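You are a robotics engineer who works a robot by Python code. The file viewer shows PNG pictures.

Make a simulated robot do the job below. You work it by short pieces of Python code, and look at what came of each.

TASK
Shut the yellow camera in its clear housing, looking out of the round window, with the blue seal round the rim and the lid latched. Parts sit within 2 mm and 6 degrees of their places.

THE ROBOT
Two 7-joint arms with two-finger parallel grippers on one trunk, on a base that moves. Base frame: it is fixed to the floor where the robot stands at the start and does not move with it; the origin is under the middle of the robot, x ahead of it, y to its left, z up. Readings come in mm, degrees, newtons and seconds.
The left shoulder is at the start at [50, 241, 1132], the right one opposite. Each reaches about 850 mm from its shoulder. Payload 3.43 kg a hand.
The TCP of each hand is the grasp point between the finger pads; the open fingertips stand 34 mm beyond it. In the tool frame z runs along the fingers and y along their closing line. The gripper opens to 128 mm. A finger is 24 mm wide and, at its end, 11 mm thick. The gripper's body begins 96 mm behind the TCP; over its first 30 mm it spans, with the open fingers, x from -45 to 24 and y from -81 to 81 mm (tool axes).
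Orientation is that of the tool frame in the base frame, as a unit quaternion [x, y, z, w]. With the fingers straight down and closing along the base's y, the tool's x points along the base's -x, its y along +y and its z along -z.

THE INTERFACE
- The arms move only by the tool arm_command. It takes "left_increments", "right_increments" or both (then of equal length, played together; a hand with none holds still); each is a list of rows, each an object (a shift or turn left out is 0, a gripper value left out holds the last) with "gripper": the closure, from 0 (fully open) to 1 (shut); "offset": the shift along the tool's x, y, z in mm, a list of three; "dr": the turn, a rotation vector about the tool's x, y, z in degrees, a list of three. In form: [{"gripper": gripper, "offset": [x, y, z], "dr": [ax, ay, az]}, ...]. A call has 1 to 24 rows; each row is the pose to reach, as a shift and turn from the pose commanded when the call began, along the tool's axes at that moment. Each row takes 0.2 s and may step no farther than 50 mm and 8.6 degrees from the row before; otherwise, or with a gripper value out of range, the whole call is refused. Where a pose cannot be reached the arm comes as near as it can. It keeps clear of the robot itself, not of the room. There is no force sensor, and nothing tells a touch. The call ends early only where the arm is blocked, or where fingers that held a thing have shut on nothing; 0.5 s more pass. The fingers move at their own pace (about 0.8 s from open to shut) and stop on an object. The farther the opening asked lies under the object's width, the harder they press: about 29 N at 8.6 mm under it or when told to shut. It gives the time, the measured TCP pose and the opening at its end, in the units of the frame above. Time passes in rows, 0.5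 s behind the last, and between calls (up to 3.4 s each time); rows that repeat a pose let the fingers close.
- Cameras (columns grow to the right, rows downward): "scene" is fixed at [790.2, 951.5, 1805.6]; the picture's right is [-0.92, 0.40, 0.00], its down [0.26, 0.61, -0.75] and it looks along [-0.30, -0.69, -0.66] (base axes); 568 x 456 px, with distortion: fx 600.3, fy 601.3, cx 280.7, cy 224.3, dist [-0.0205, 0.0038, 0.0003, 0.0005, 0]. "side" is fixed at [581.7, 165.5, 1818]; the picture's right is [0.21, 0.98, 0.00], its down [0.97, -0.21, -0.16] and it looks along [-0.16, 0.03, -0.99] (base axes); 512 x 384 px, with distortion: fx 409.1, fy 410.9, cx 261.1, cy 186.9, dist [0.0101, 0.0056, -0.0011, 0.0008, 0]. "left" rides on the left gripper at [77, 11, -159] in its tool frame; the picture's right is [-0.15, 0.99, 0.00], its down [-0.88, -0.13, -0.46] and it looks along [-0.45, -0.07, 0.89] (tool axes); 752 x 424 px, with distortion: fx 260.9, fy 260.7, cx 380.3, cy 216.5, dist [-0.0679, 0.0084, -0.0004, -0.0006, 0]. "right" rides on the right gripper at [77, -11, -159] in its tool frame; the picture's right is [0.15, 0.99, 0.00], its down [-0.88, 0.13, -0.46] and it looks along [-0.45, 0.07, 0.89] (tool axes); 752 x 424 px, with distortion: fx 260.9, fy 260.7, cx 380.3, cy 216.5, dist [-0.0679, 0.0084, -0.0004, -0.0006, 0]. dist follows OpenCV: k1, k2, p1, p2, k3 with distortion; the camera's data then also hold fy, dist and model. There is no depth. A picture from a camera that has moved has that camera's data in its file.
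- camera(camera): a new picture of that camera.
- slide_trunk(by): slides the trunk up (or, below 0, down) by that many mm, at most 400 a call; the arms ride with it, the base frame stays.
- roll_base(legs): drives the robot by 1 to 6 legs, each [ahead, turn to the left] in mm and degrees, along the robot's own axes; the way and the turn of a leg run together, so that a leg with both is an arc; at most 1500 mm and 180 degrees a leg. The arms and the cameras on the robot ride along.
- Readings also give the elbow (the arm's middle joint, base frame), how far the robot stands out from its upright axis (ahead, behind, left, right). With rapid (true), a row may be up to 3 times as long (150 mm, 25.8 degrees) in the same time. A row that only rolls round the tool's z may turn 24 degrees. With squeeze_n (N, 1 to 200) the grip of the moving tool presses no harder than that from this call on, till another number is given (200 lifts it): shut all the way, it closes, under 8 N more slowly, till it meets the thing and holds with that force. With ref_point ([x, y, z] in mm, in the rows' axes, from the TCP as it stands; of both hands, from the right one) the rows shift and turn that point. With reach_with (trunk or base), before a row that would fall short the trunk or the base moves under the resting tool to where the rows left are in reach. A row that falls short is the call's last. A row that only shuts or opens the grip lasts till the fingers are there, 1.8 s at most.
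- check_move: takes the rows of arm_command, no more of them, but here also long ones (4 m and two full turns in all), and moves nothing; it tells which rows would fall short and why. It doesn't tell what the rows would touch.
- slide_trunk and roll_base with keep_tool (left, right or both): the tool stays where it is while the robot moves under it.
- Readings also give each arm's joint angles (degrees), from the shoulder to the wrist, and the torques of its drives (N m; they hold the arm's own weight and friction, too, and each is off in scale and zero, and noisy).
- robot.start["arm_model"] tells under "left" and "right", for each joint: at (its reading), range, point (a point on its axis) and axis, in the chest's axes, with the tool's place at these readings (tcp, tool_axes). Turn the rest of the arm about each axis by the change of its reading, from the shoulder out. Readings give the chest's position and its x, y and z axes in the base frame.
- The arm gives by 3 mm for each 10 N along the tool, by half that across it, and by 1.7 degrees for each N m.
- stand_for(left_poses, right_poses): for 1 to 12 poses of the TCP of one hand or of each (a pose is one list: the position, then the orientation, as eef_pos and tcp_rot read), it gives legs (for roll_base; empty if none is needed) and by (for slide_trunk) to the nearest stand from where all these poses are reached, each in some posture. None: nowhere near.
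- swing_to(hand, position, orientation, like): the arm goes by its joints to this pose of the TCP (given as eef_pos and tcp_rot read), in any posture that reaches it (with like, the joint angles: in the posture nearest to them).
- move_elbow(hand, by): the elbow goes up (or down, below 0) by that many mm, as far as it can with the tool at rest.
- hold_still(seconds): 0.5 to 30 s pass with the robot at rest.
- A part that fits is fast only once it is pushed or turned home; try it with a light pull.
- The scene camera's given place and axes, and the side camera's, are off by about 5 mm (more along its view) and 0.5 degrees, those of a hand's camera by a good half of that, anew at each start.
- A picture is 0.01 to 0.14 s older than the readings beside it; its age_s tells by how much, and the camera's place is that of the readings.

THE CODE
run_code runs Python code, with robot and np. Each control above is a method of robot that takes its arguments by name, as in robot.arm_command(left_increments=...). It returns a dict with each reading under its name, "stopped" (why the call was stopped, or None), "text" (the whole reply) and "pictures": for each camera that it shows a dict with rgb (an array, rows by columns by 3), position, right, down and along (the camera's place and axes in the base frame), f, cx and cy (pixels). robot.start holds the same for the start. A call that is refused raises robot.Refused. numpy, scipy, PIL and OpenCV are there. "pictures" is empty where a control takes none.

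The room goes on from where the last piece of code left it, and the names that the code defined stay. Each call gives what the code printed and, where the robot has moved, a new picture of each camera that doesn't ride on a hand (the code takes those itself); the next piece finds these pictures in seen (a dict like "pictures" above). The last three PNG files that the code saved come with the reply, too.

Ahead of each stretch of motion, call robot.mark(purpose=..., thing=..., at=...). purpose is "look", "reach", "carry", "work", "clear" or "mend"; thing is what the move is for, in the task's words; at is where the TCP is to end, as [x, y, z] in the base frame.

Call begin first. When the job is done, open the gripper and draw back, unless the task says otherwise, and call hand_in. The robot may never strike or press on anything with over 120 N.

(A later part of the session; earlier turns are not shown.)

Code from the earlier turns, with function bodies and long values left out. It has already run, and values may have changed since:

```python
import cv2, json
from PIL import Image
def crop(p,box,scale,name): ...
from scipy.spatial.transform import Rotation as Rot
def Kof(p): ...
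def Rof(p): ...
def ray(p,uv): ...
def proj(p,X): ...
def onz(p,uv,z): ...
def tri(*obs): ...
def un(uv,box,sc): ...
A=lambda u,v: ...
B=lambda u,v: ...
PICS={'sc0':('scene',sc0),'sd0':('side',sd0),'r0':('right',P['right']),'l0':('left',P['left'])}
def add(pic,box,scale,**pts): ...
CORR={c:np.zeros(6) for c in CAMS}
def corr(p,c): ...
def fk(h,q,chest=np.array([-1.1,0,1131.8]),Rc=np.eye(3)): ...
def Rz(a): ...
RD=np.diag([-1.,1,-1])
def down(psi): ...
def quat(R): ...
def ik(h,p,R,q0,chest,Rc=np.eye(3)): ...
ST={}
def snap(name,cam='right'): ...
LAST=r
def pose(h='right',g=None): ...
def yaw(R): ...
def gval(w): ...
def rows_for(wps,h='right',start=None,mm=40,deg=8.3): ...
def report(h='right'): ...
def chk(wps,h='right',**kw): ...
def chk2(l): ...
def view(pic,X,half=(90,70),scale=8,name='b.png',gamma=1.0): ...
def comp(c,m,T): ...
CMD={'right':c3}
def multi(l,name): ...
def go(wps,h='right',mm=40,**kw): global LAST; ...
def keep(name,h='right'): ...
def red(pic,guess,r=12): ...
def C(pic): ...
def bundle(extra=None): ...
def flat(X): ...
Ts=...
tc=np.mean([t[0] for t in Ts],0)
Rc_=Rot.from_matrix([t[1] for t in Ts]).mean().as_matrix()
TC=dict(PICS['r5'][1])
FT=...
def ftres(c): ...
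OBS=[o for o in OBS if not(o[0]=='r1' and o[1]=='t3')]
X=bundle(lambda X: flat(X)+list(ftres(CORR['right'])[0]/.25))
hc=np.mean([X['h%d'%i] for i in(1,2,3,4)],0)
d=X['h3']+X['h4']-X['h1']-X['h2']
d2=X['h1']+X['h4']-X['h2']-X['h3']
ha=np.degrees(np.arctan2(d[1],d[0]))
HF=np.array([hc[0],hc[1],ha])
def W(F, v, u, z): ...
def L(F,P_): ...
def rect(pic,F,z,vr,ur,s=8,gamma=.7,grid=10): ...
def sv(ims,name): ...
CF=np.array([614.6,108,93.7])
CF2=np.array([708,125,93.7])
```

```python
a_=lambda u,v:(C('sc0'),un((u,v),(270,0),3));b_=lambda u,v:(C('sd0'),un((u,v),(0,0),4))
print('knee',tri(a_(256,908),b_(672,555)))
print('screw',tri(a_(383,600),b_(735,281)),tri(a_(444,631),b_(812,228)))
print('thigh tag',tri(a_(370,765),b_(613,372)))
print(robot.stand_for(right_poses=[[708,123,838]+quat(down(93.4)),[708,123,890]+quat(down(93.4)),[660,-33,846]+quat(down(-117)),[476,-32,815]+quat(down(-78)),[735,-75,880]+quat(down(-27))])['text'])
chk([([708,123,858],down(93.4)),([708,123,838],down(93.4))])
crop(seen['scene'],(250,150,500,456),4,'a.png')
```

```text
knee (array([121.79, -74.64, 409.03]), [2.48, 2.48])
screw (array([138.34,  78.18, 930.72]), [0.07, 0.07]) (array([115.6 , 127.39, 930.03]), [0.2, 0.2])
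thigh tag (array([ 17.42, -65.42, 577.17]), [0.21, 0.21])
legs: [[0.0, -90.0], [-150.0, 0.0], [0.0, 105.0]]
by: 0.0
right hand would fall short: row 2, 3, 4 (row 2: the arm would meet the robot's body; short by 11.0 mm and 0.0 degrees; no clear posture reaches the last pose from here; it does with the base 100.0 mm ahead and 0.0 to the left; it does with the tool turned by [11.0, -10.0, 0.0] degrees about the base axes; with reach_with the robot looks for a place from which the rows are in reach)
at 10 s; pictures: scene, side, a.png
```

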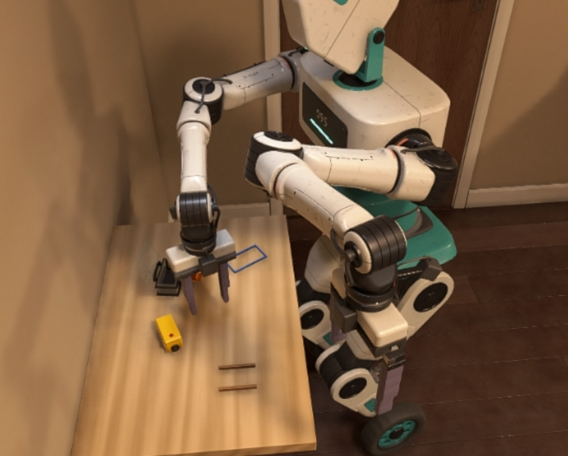

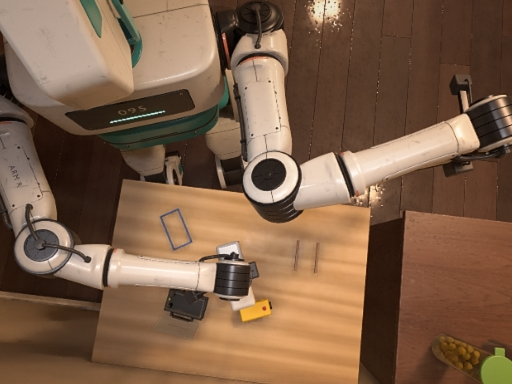

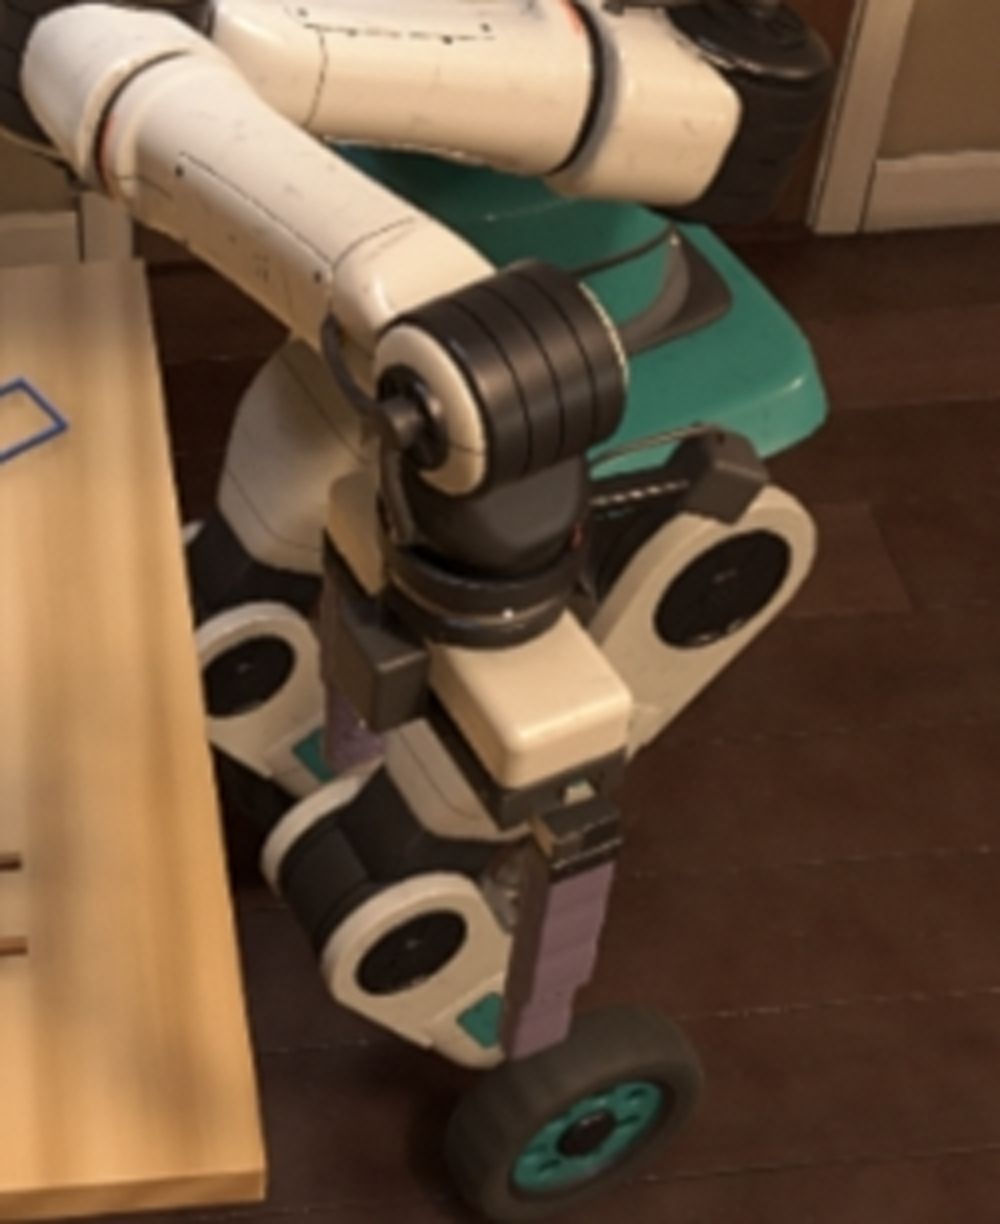

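```python
robot.mark(purpose='reach',thing='yellow camera',at=[708,123,839])
r_prev=LAST
LAST=robot.roll_base(legs=[[35,6]]);print(LAST['text'])
m=pose();CMD['right']=(m[0],down(yaw(m[1])));print(yaw(m[1]))
chk([([708,123,856],down(93.3)),([708,123,838],down(93.3)),([708,123,890],down(93.3)),([660,-33,890],down(-117)),([660,-33,846],down(-117)),([660,-33,880],down(-117)),([476,-32,860],down(-90)),([476,-32,815],down(-90))],mm=200,deg=40)
```

```text
time: 11.2
left_eef_pos: [459.1, 535.5, 1055.9]
left_tcp_rot: [-0.053, 0.999, 0.001, 0.001]
left_grip_width: 127.9
left_joint angles: [107.9, -10.0, 77.8, 102.5, 69.3, 100.5, 83.7]
left_joint torques: [10.84, -1.56, -5.11, -1.58, 0.04, 0.03, 0.13]
left_elbow: [505.4, 243.8, 1229.4]
right_eef_pos: [631.7, 155.9, 857.1]
right_tcp_rot: [0.768, -0.641, -0.001, 0.001]
right_grip_width: 62.2
right_joint angles: [93.5, -9.8, -102.8, 63.7, -80.7, 79.6, 158.2]
right_joint torques: [14.81, 0.62, 5.31, -1.36, 0.02, 0.05, -0.05]
right_elbow: [553.8, -130.3, 1147.5]
trunk travel left (down, up): [-302.0, 99.0]
robot x, y, heading: [185.2, 1.2, 5.9]
stands out: [527.0, 280.0, 582.0, 299.0]
chest position: [185.3, 3.0, 1131.3]
chest axes: [[0.9943, 0.1065, -0.0003], [-0.1065, 0.9943, -0.0002], [0.0003, 0.0002, 1.0]]
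100.30087762399641
every row is in reach
at 11 s; pictures: scene, side
```

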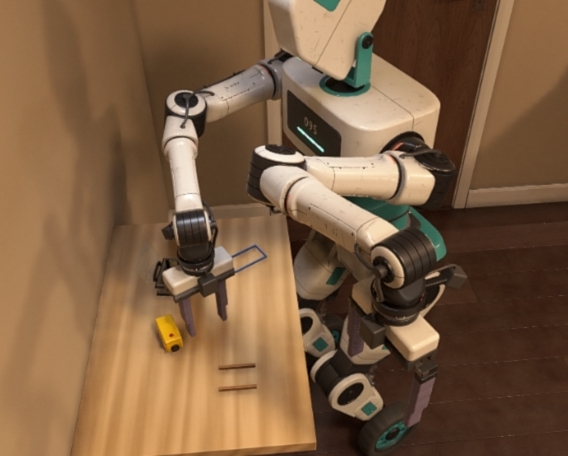

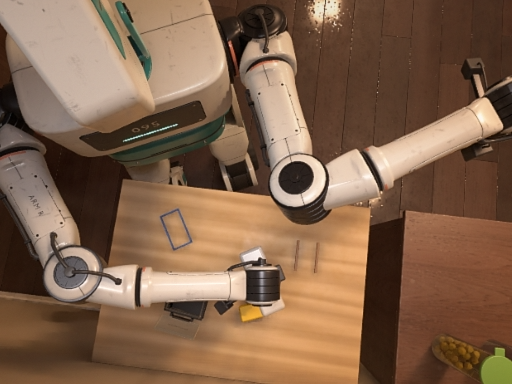

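```python
keep('r6')
CMD['right']=(np.array([632.6,155.5,857.6]),down(100.1))
go([([668,140,863],down(96.7)),([708.3,122.6,857],down(93.3),52)]);keep('r7')
crop(PICS['r7'][1],(0,0,752,424),2,'a.png')
CF2=np.array([708.1,123,93.3])
for p in('r5','r6','r7'):
    print(p,L(CF2,C(p)['position']))
uv=red('r7',proj(C('r7'),X['btn2'])[0],9);print(onz(C('r7'),uv,815))
sv([rect(p,CF2,812,(-30,30),(-52,52),8,1) for p in('r5','r6','r7')],'b.png')
```

```text
3 rows
t 12.4 stopped None pos [705.9 124.3 856.7] yaw 93.40 z-axis [ -0.16  -0.   -57.3 ] grip 52.1 
  q [91.7, -9.3, -103.0, 48.6, -79.8, 81.4, 149.6] tq [16.64, 0.45, 4.04, -1.25, -0.03, -0.06, 0.05] chest [185.3, 2.9, 1131.4]
  meas-cmd [-2.4  1.7 -0.3] [-0.    0.16  0.1 ]
r5 [ -87.96  -83.97 1012.27]
r6 [ -58.21  -35.5  1011.59]
r7 [   6.24  -74.7  1011.69]
[705.73 144.27 815.  ]
at 12 s; pictures: scene, side, a.png, b.png
```

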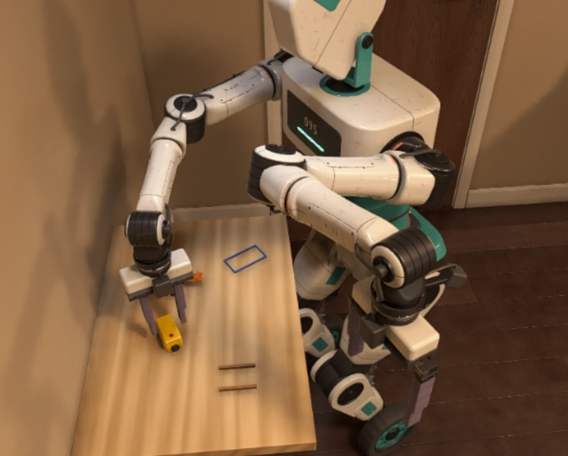

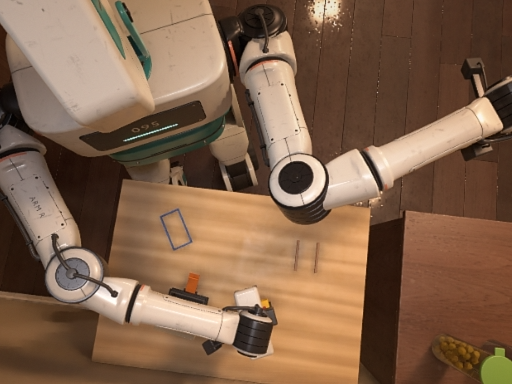

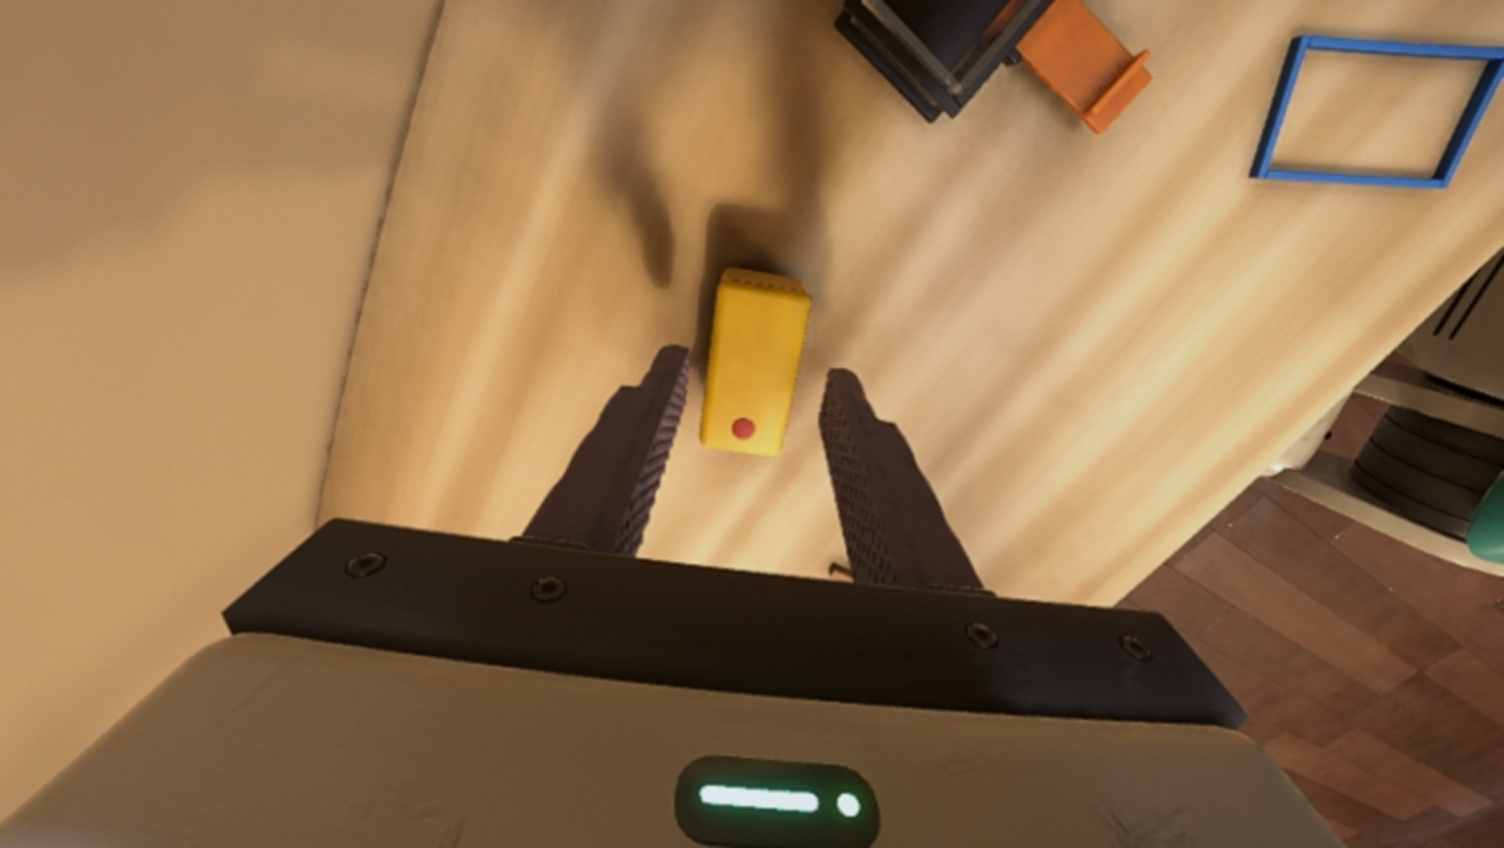

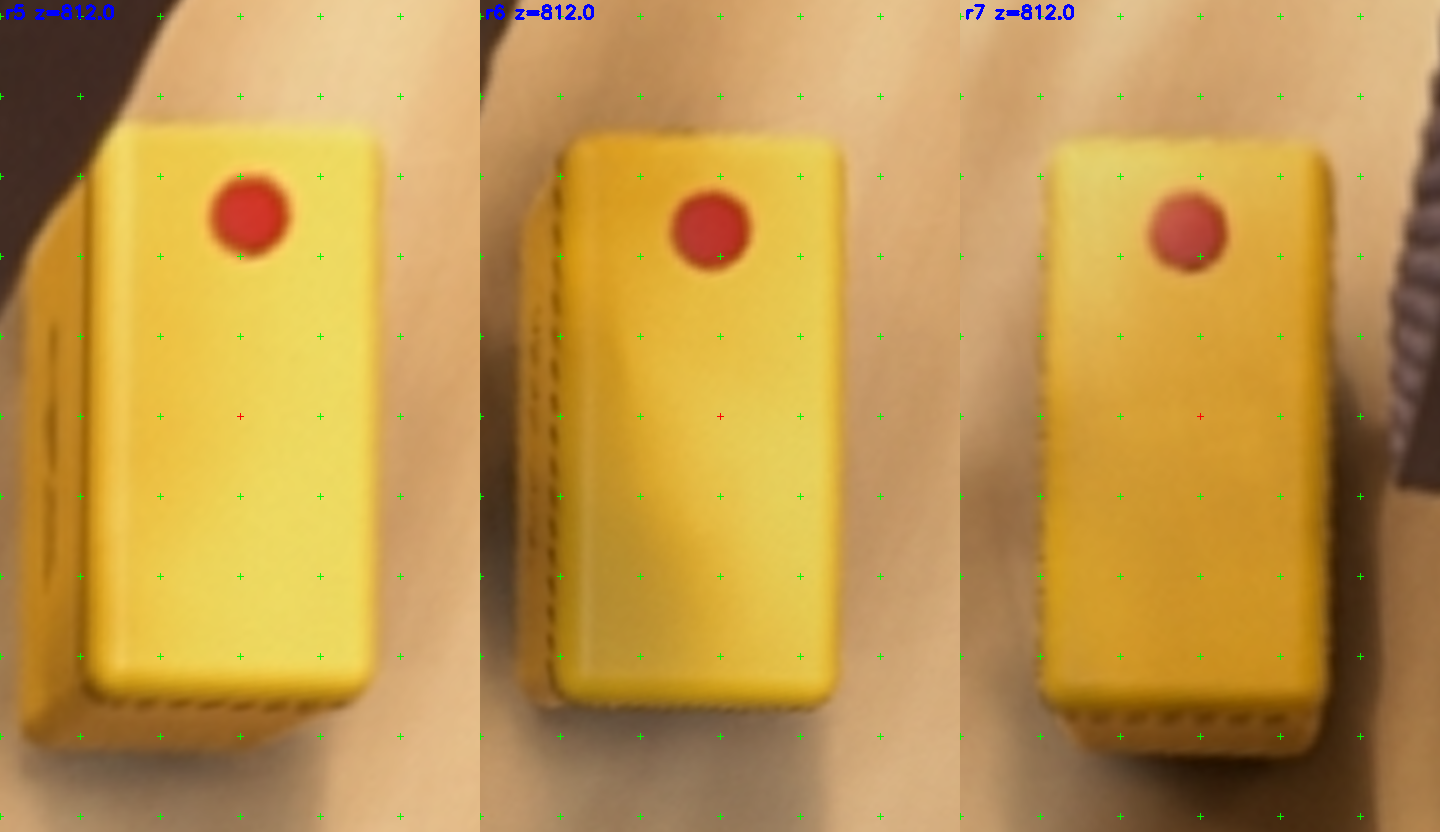

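```python
def toolpic(pic,level=True):
    "copy of the picture in a frame with the TCP at origin, yaw 0 (x=-tool x, y=tool y, z up)"
    m=pose(g=ST[pic]);R=Rz(-yaw(m[1]))@m[1] if level else RD
    c=corr(TC,CORR['right']);q=dict(PICS[pic][1]);q['position']=R@c['position'];q['right'],q['down'],q['along']=(R@Rof(c)).T
    PICS['T'+pic]=('none',q);return 'T'+pic
CORR['none']=np.zeros(6)
t=toolpic('r7');print(C(t)['position'],onz(C(t),uv,815-856.7))
multi([('r7',(410,0,590,75),8)],'a.png');multi([('r7',(620,10,752,105),8)],'c.png')
sv([rect(t,np.array([0,0,0.]),812-856.7,(-40,40),(-52,52),10,1)],'b.png')
for k in('S2','S3','S4','h3','b3','b4','lat1','lat2'):
    print(k,((proj(C('r7'),X[k])[0]-((620,10) if k[0]=='S' else (410,0))+.5)*8).round())
```

```text
[-73.78  -9.15 154.15] [ 22.43  -2.28 -41.7 ]
S2 [794. 690.]
S3 [ 45. 649.]
S4 [224.  84.]
h3 [518. 488.]
b3 [425. 513.]
b4 [ 42. 123.]
lat1 [1305.  335.]
lat2 [1088.  559.]
at 12 s; pictures: a.png, c.png, b.png
```

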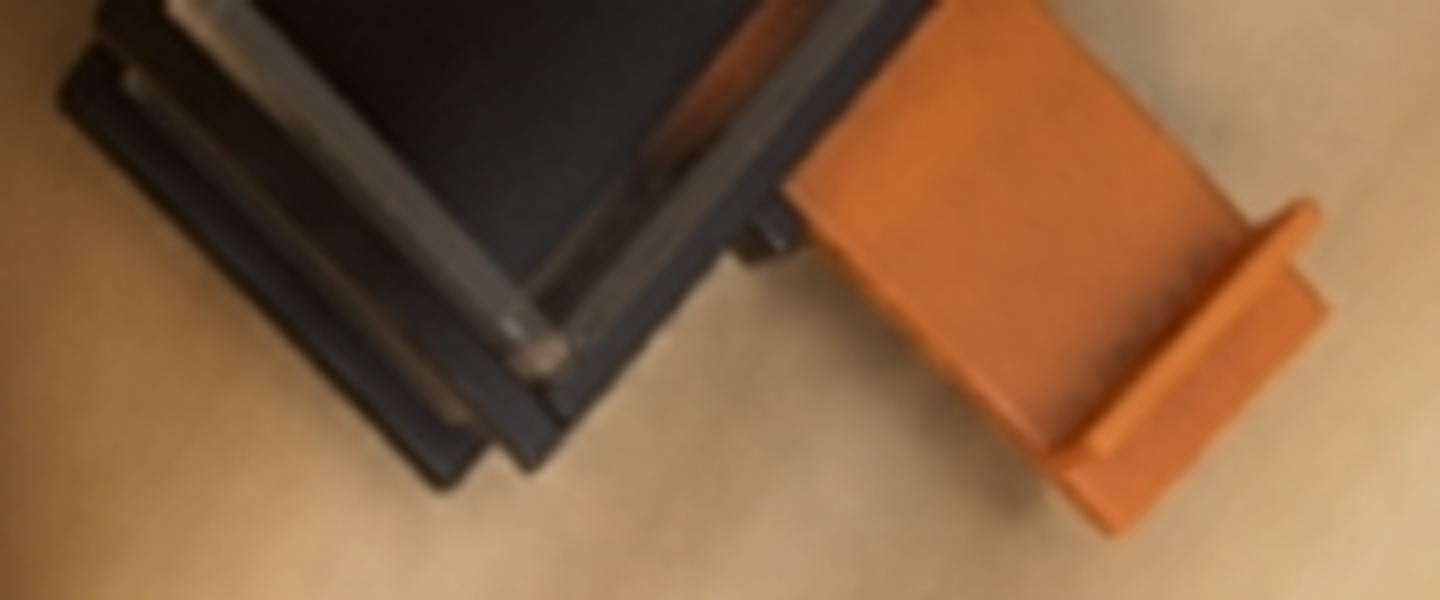

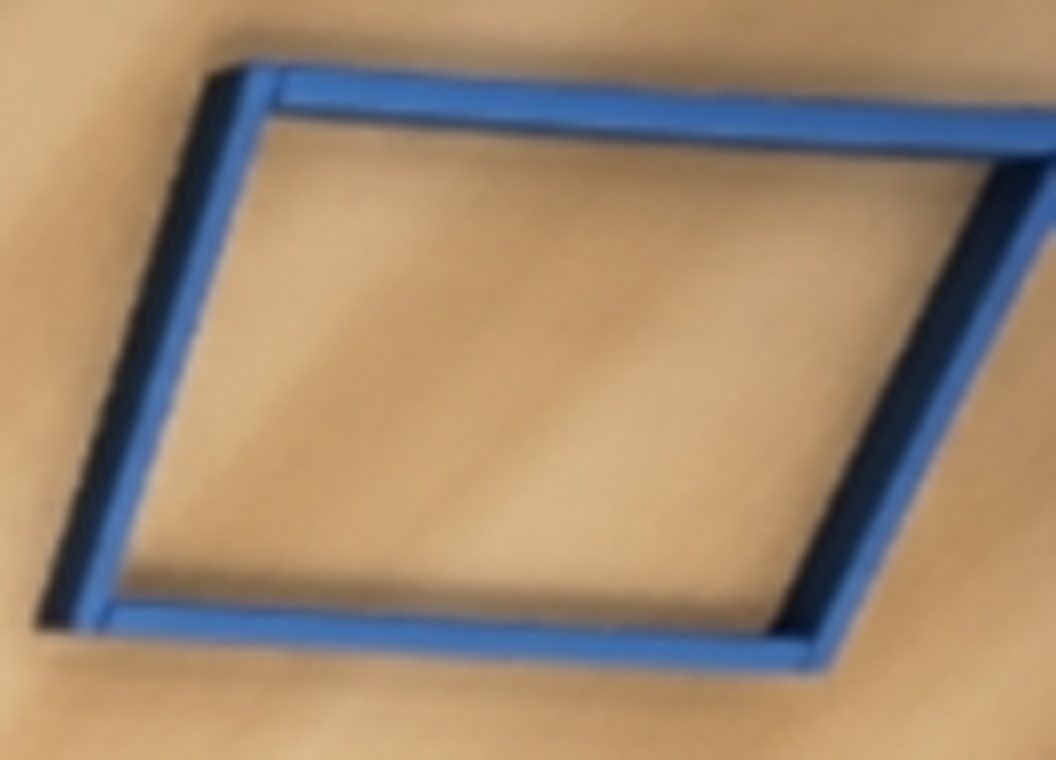

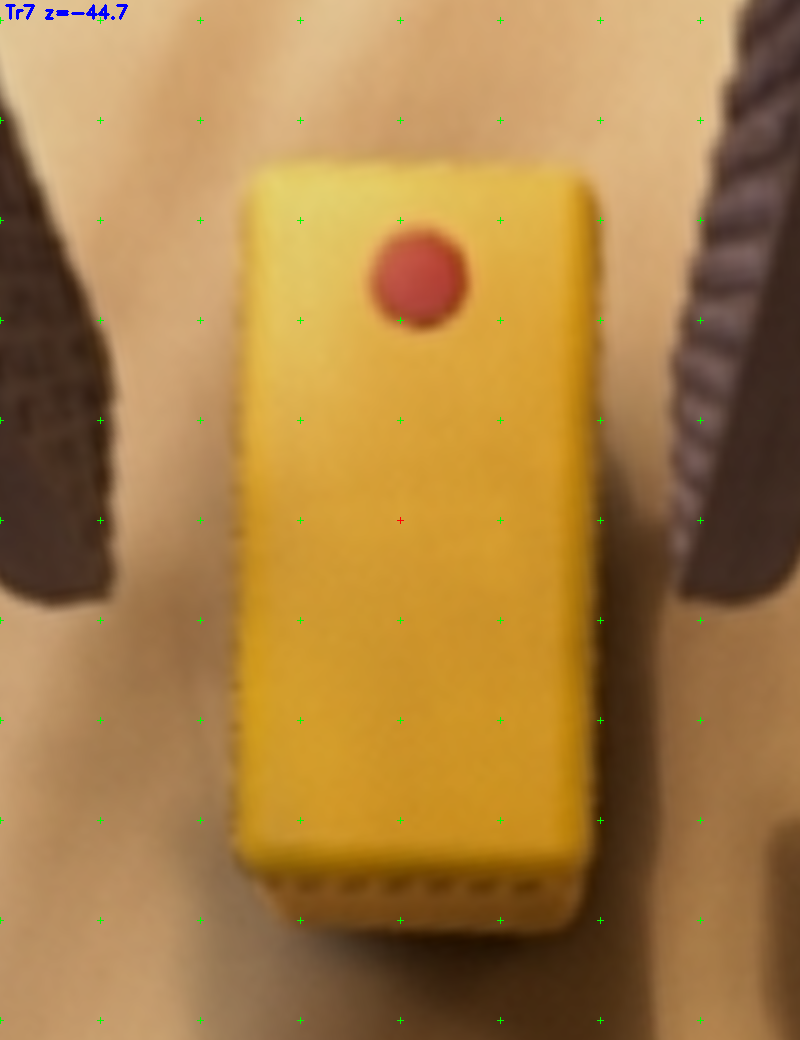

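```python
pg=[710.1,122.2,839.3]
go([(pg,down(92.6),52,10),(pg,down(92.6),0)],squeeze_n=22);keep('r8')
t=toolpic('r8');sv([rect(t,np.array([0,0,0.]),812-839,(-40,40),(-52,52),10,1)],'b.png')
```

```text
3 rows
t 14.4 stopped None pos [708.  123.3 839.8] yaw 92.92 z-axis [ -0.16  -0.17 -57.3 ] grip 35.3 
  q [89.9, -10.0, -103.9, 46.9, -80.6, 80.1, 149.3] tq [16.15, -0.18, 4.39, -1.24, 0.03, -0.08, 0.07] chest [185.3, 2.8, 1131.4]
  meas-cmd [-2.1  1.1  0.5] [-0.17  0.16  0.32]
at 14 s; pictures: scene, side, b.png
```

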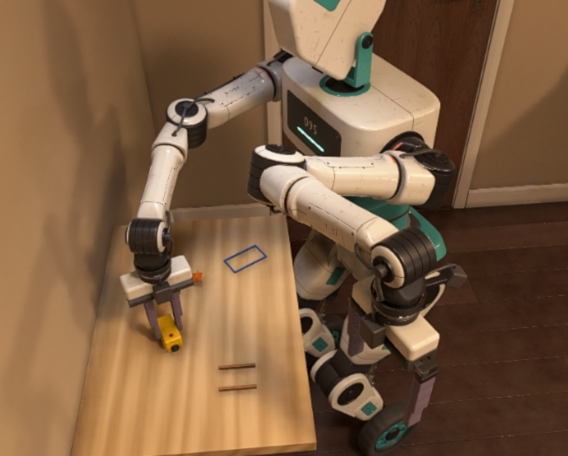

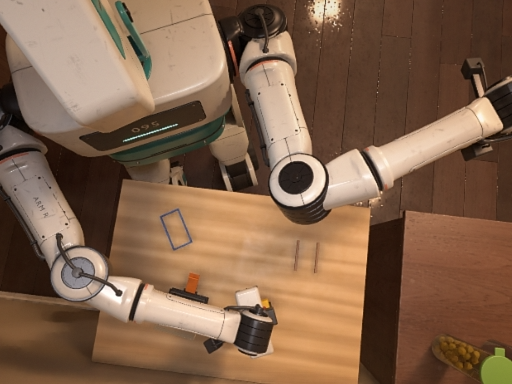

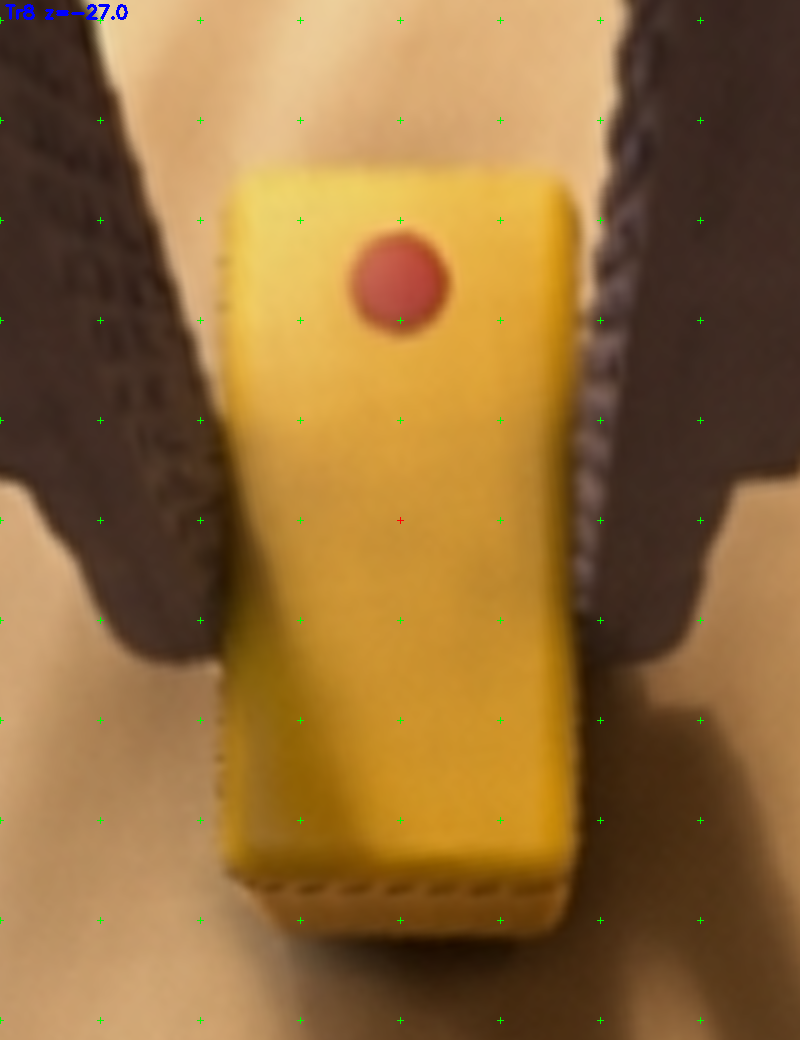

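```python
def rectv(pic,F,u,vr,zr,s=8,gamma=.7,grid=10,stretch=False):
    vv,zz=np.meshgrid(np.arange(vr[0]*s,vr[1]*s)/s,np.arange(zr[1]*s,zr[0]*s,-1)/s)
    uv=proj(C(pic),W(F,vv,u,zz).reshape(-1,3)).reshape(*vv.shape,2).astype(np.float32)
    im=cv2.remap(PICS[pic][1]['rgb'],uv[...,0],uv[...,1],cv2.INTER_CUBIC);im=(255*(im/255.)**gamma).astype(np.uint8)
    for v in range(int(np.ceil(vr[0]/grid))*grid,vr[1],grid):
        for z in range(int(np.ceil(zr[0]/grid))*grid,zr[1],grid):
            cv2.drawMarker(im,(int((v-vr[0])*s),int((zr[1]-z)*s)),(0,255,0),cv2.MARKER_CROSS,7)
    cv2.putText(im,'%s u=%.1f'%(pic,u),(5,18),0,.6,(0,0,255),2);return im
def enh(pic,box,sc):
    x0,y0,x1,y1=box;im=cv2.resize(PICS[pic][1]['rgb'][y0:y1,x0:x1],None,fx=sc,fy=sc,interpolation=cv2.INTER_CUBIC).astype(float)
    b=cv2.GaussianBlur(im,(0,0),sc*5);return np.clip(b*.8+(im-b)*4,0,255).astype(np.uint8)
sv([enh('r3',(425,135,505,265),8),enh('r2',(380,160,480,290),8)],'a.png')
sv([enh('r4',(435,0,615,120),8)],'b.png')
sv([rectv(toolpic('r7',False),np.array([0,0,0.]),-12,(-60,60),(-40,70),8,1)],'c.png')
```

```text
at 14 s; pictures: a.png, b.png, c.png
```

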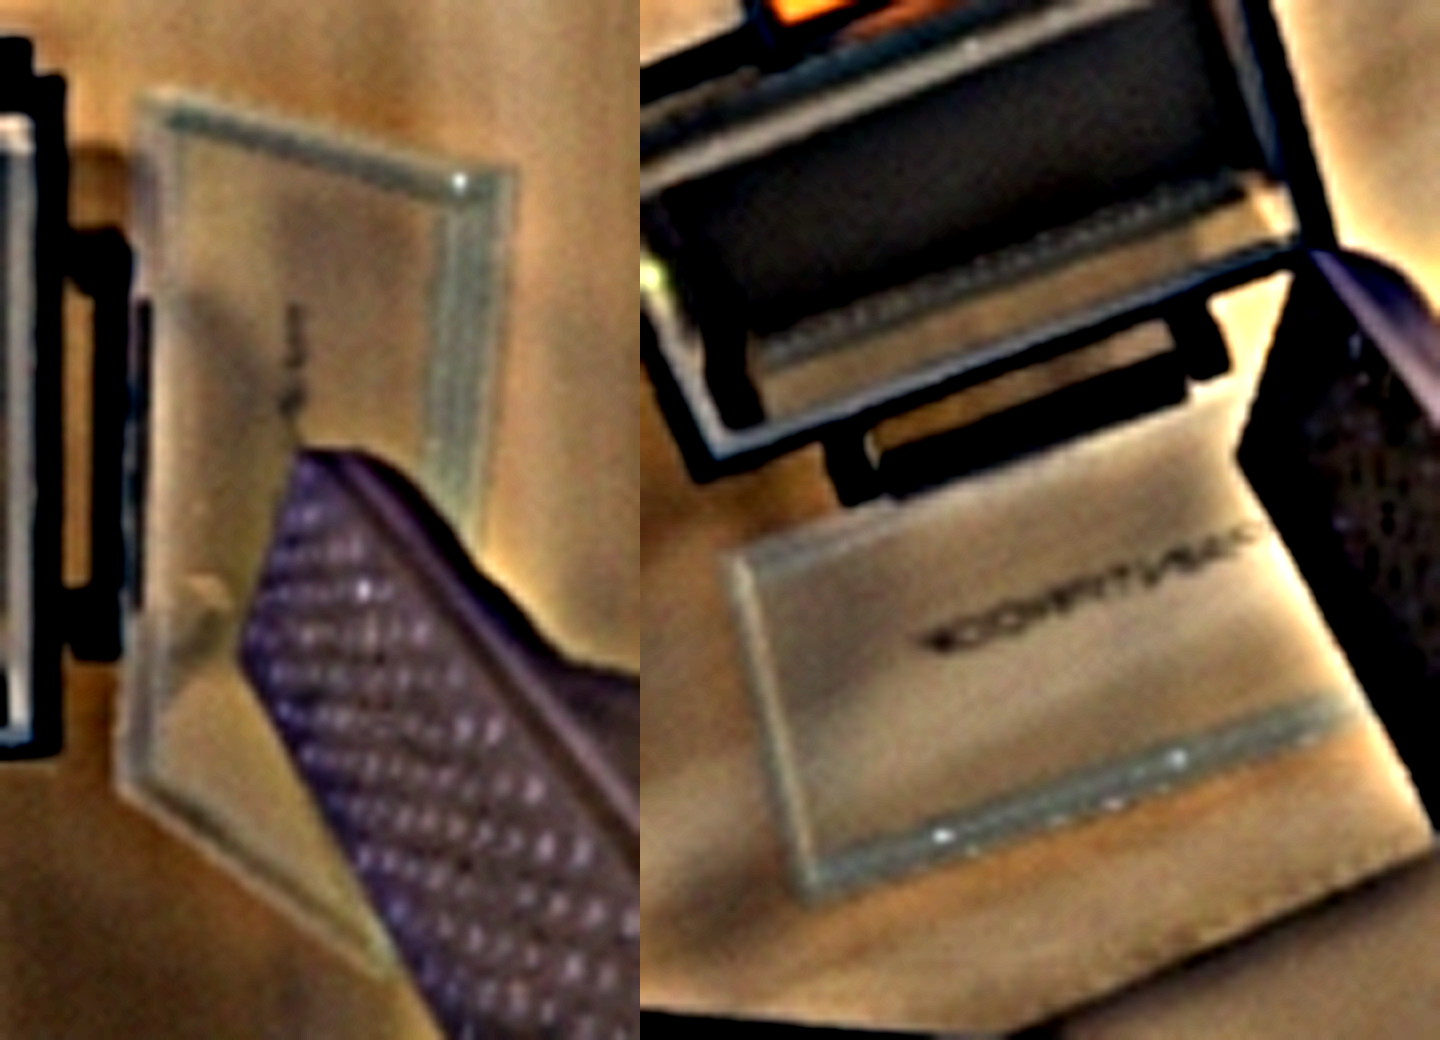

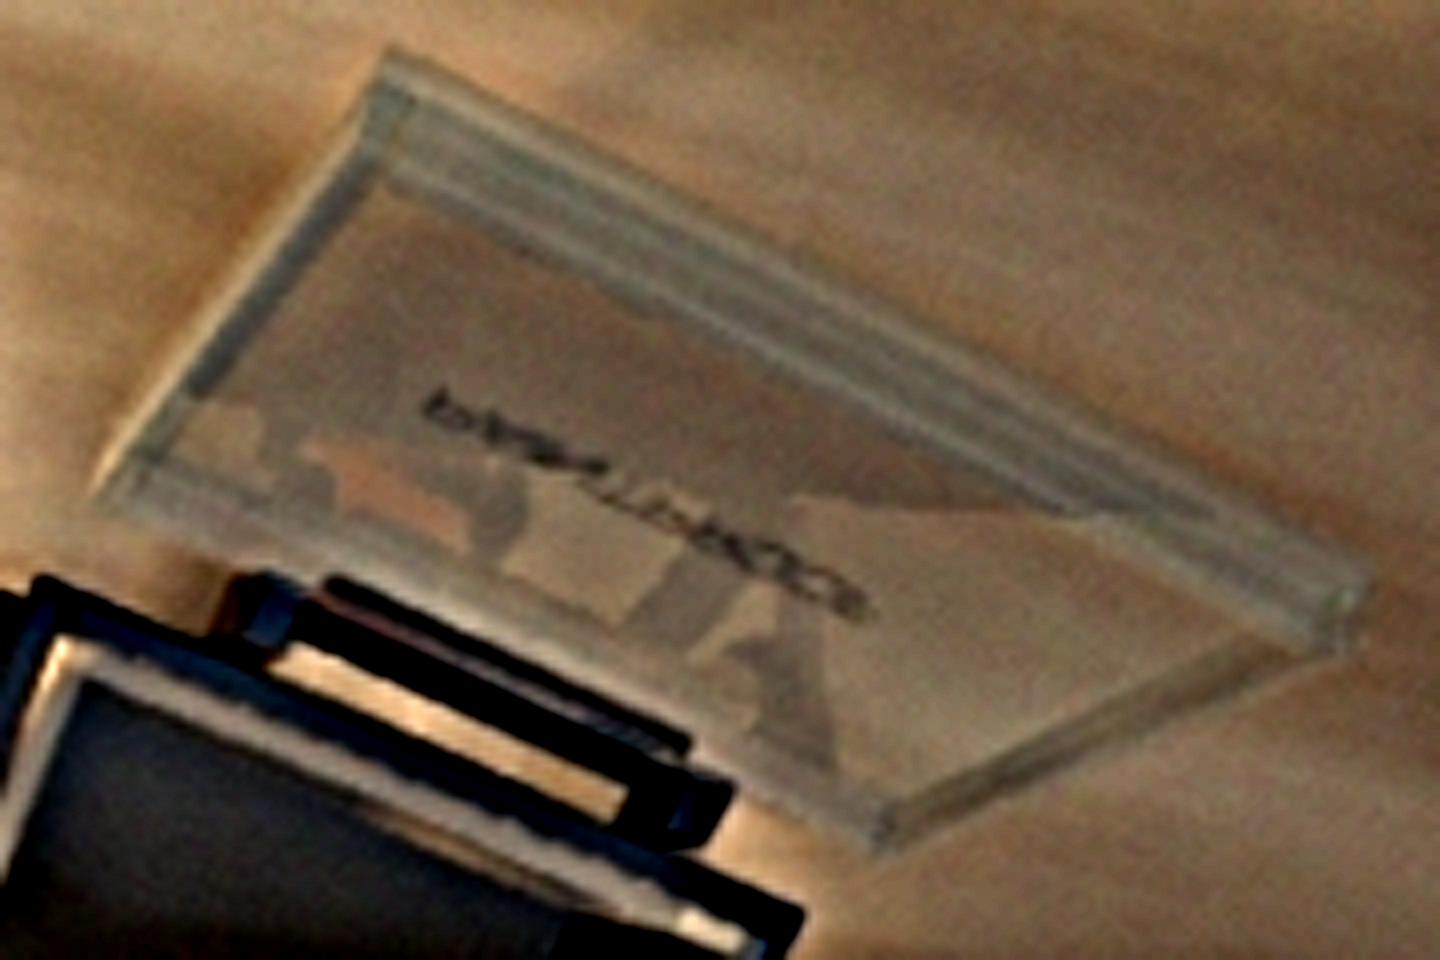

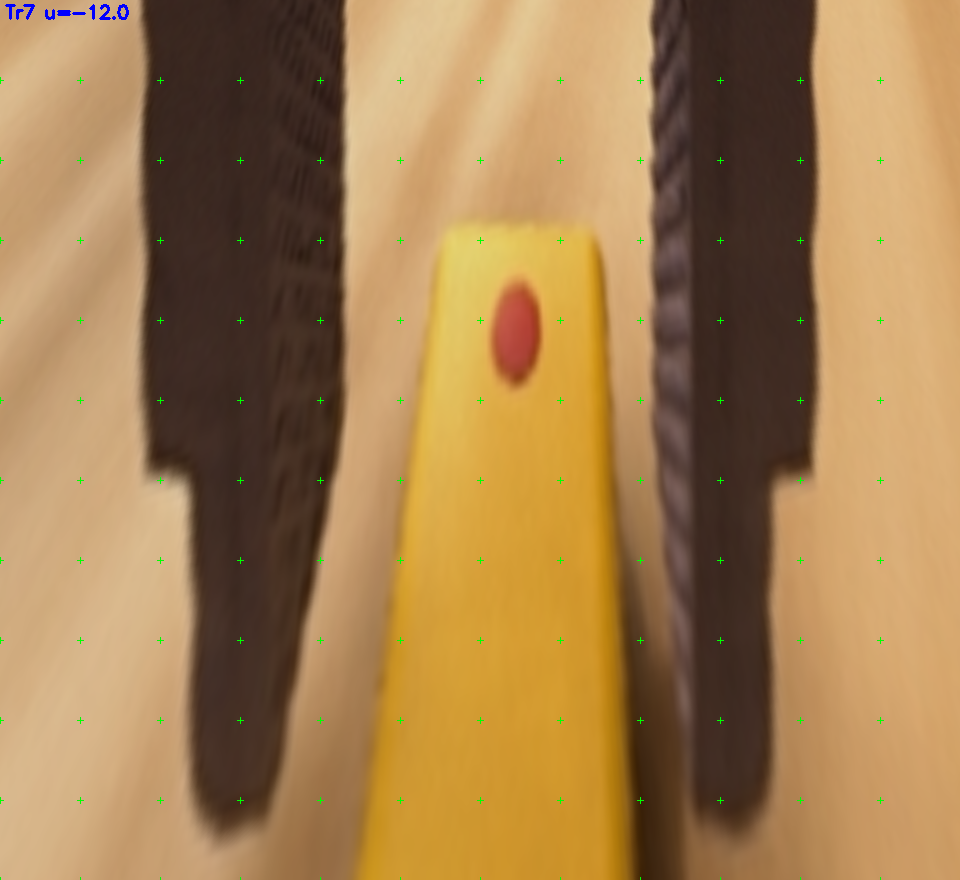

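```python
def onu(pic,uv,u,F=None):
    F=HF if F is None else F
    o,d=ray(C(pic),uv);a=L(F,o);b=L(F,o+d)-a;return a+b*(u-a[1])/b[1]
r3=lambda u,v:un((u,v),(425,135),8);r2=lambda u,v:un((u-640,v),(380,160),8);r4=lambda u,v:un((u,v),(435,0),8)
T=lambda *o:(lambda x:(L(HF,x[0]),x[1]))(tri(*[(C(p),uv) for p,uv in o]))
print('plate top rear',onu('r3',r3(517,170),46.7),onu('r4',r4(386,45),46.7),T(('r3',r3(517,170)),('r4',r4(386,45)),('sd0',un((322,866),(140,195),6))))
print('skirt top rear',onu('r3',r3(455,172),46.7),onu('r4',r4(358,135),46.7))
print('skirt low rear',onu('r3',r3(135,100),46.7),onu('r4',r4(92,503),46.7))
print('skirt low front',onu('r3',r3(118,793),-46.7),onu('r4',r4(880,860),-46.7),T(('r3',r3(118,793)),('r4',r4(880,860)),('r2',r2(722,555))))
print('skirt top front',onu('r4',r4(1350,648),-46.7),'plate',onu('r4',r4(1378,578),-46.7),T(('r4',r4(1378,578)),('r2',r2(808,905))))
print('hinge block front',T(('r3',un((897,722),(322,127),8)),('r4',un((985,474),(358,27),6)),('r2',un((497,812),(333,103),7))),T(('r3',un((945,720),(322,127),8)),('r4',un((1014,428),(358,27),6)),('r2',un((510,843),(333,103),7))))
print('hinge block rear',T(('r4',un((690,278),(358,27),6)),('r2',un((815,732),(333,103),7))))
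r5=lambda u,v:un((u,v),(270,0),8);r7=lambda u,v:un((u-18,v+22),(410,0),8)
print('latch root',T(('r5',r5(815,100)),('r7',r7(783,185)),('r2',un((608,358),(333,103),7))),onu('r7',r7(783,185),12),onu('r5',r5(815,100),12))
print('hook root',T(('r5',r5(1115,380)),('r7',r7(1052,450))),'hook top',T(('r5',r5(1135,370)),('r7',r7(1098,445))),T(('r5',r5(1325,120)),('r7',r7(1312,205))),'end',T(('r5',r5(1404,232)),('r7',r7(1331,311))))
print('lug',T(('r5',r5(832,195)),('r7',r7(775,250)),('r2',un((620,310),(333,103),7)),('r3',un((430,368),(322,127),8))))
```

```text
plate top rear [ 60.93  46.7  860.9 ] [ 62.02  46.7  858.43] (array([ 58.48,  48.15, 866.82]), [0.19, 0.82, 1.01])
skirt top rear [ 55.08  46.7  860.16] [ 55.19  46.7  861.26]
skirt low rear [ 31.94  46.7  819.57] [ 32.23  46.7  816.85]
skirt low front [ 32.02 -46.7  818.53] [ 32.34 -46.7  815.28] (array([ 31.88, -45.82, 818.23]), [0.91, 0.75, 0.24])
skirt top front [ 54.22 -46.7  863.62] plate [ 59.93 -46.7  862.12] (array([ 59.71, -46.5 , 861.93]), [0.35, 0.35])
hinge block front (array([ 26.18, -27.11, 816.  ]), [0.13, 0.2, 0.33]) (array([ 32.59, -27.44, 815.85]), [0.19, 0.28, 0.09])
hinge block rear (array([ 33.42,  22.9 , 813.68]), [0.02, 0.02])
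latch root (array([-28.19,  12.96, 794.51]), [0.87, 0.58, 0.43]) [-29.29  12.   791.29] [-26.53  12.   789.48]
hook root (array([-61.58,  13.57, 801.76]), [0.0, 0.0]) hook top (array([-62.42,  12.83, 807.24]), [0.05, 0.05]) (array([-62.06, -10.97, 807.48]), [0.24, 0.24]) end (array([-73.03, -11.44, 800.01]), [0.17, 0.17])
lug (array([-32.81,  16.85, 790.19]), [0.45, 1.27, 0.85, 1.07])
at 14 s; pictures: none, as the robot has not moved
```

```python
robot.mark(purpose='carry',thing='yellow camera',at=W(HF,0,2.2,848).tolist())
off=np.array([1.5,-1,0])
go([([707,118,858],down(100)),(W(HF,-22,130,880)+off,down(141)),(W(HF,-10,75,886)+off,down(207)),(W(HF,-3,30,884)+off,down(240)),(W(HF,0,2.2,877)+off,down(243.05),None,20)]);keep('r9')
crop(PICS['r9'][1],(280,90,480,280),6,'a.png')
t=toolpic('r9');F0=np.array([0,0,180.])
sv([rect(t,F0,z,(-32,32),(-52,60),8,.7) for z in(-27.5,-60,806.4-877)],'b.png')
```

```text
20 rows
t 18.9 stopped None pos [661.2 -34.6 879.1] yaw -116.82 z-axis [ -0.1   -0.06 -57.3 ] grip 35.3 
  q [94.0, 25.2, -98.4, 93.3, -86.6, 83.2, 10.6] tq [14.67, -0.8, 6.38, -1.2, 0.16, 0.07, 0.05] chest [185.4, 2.9, 1131.4]
  meas-cmd [-0.23  0.33  2.1 ] [-0.06  0.1   0.13]
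at 19 s; pictures: scene, side, a.png, b.png
```

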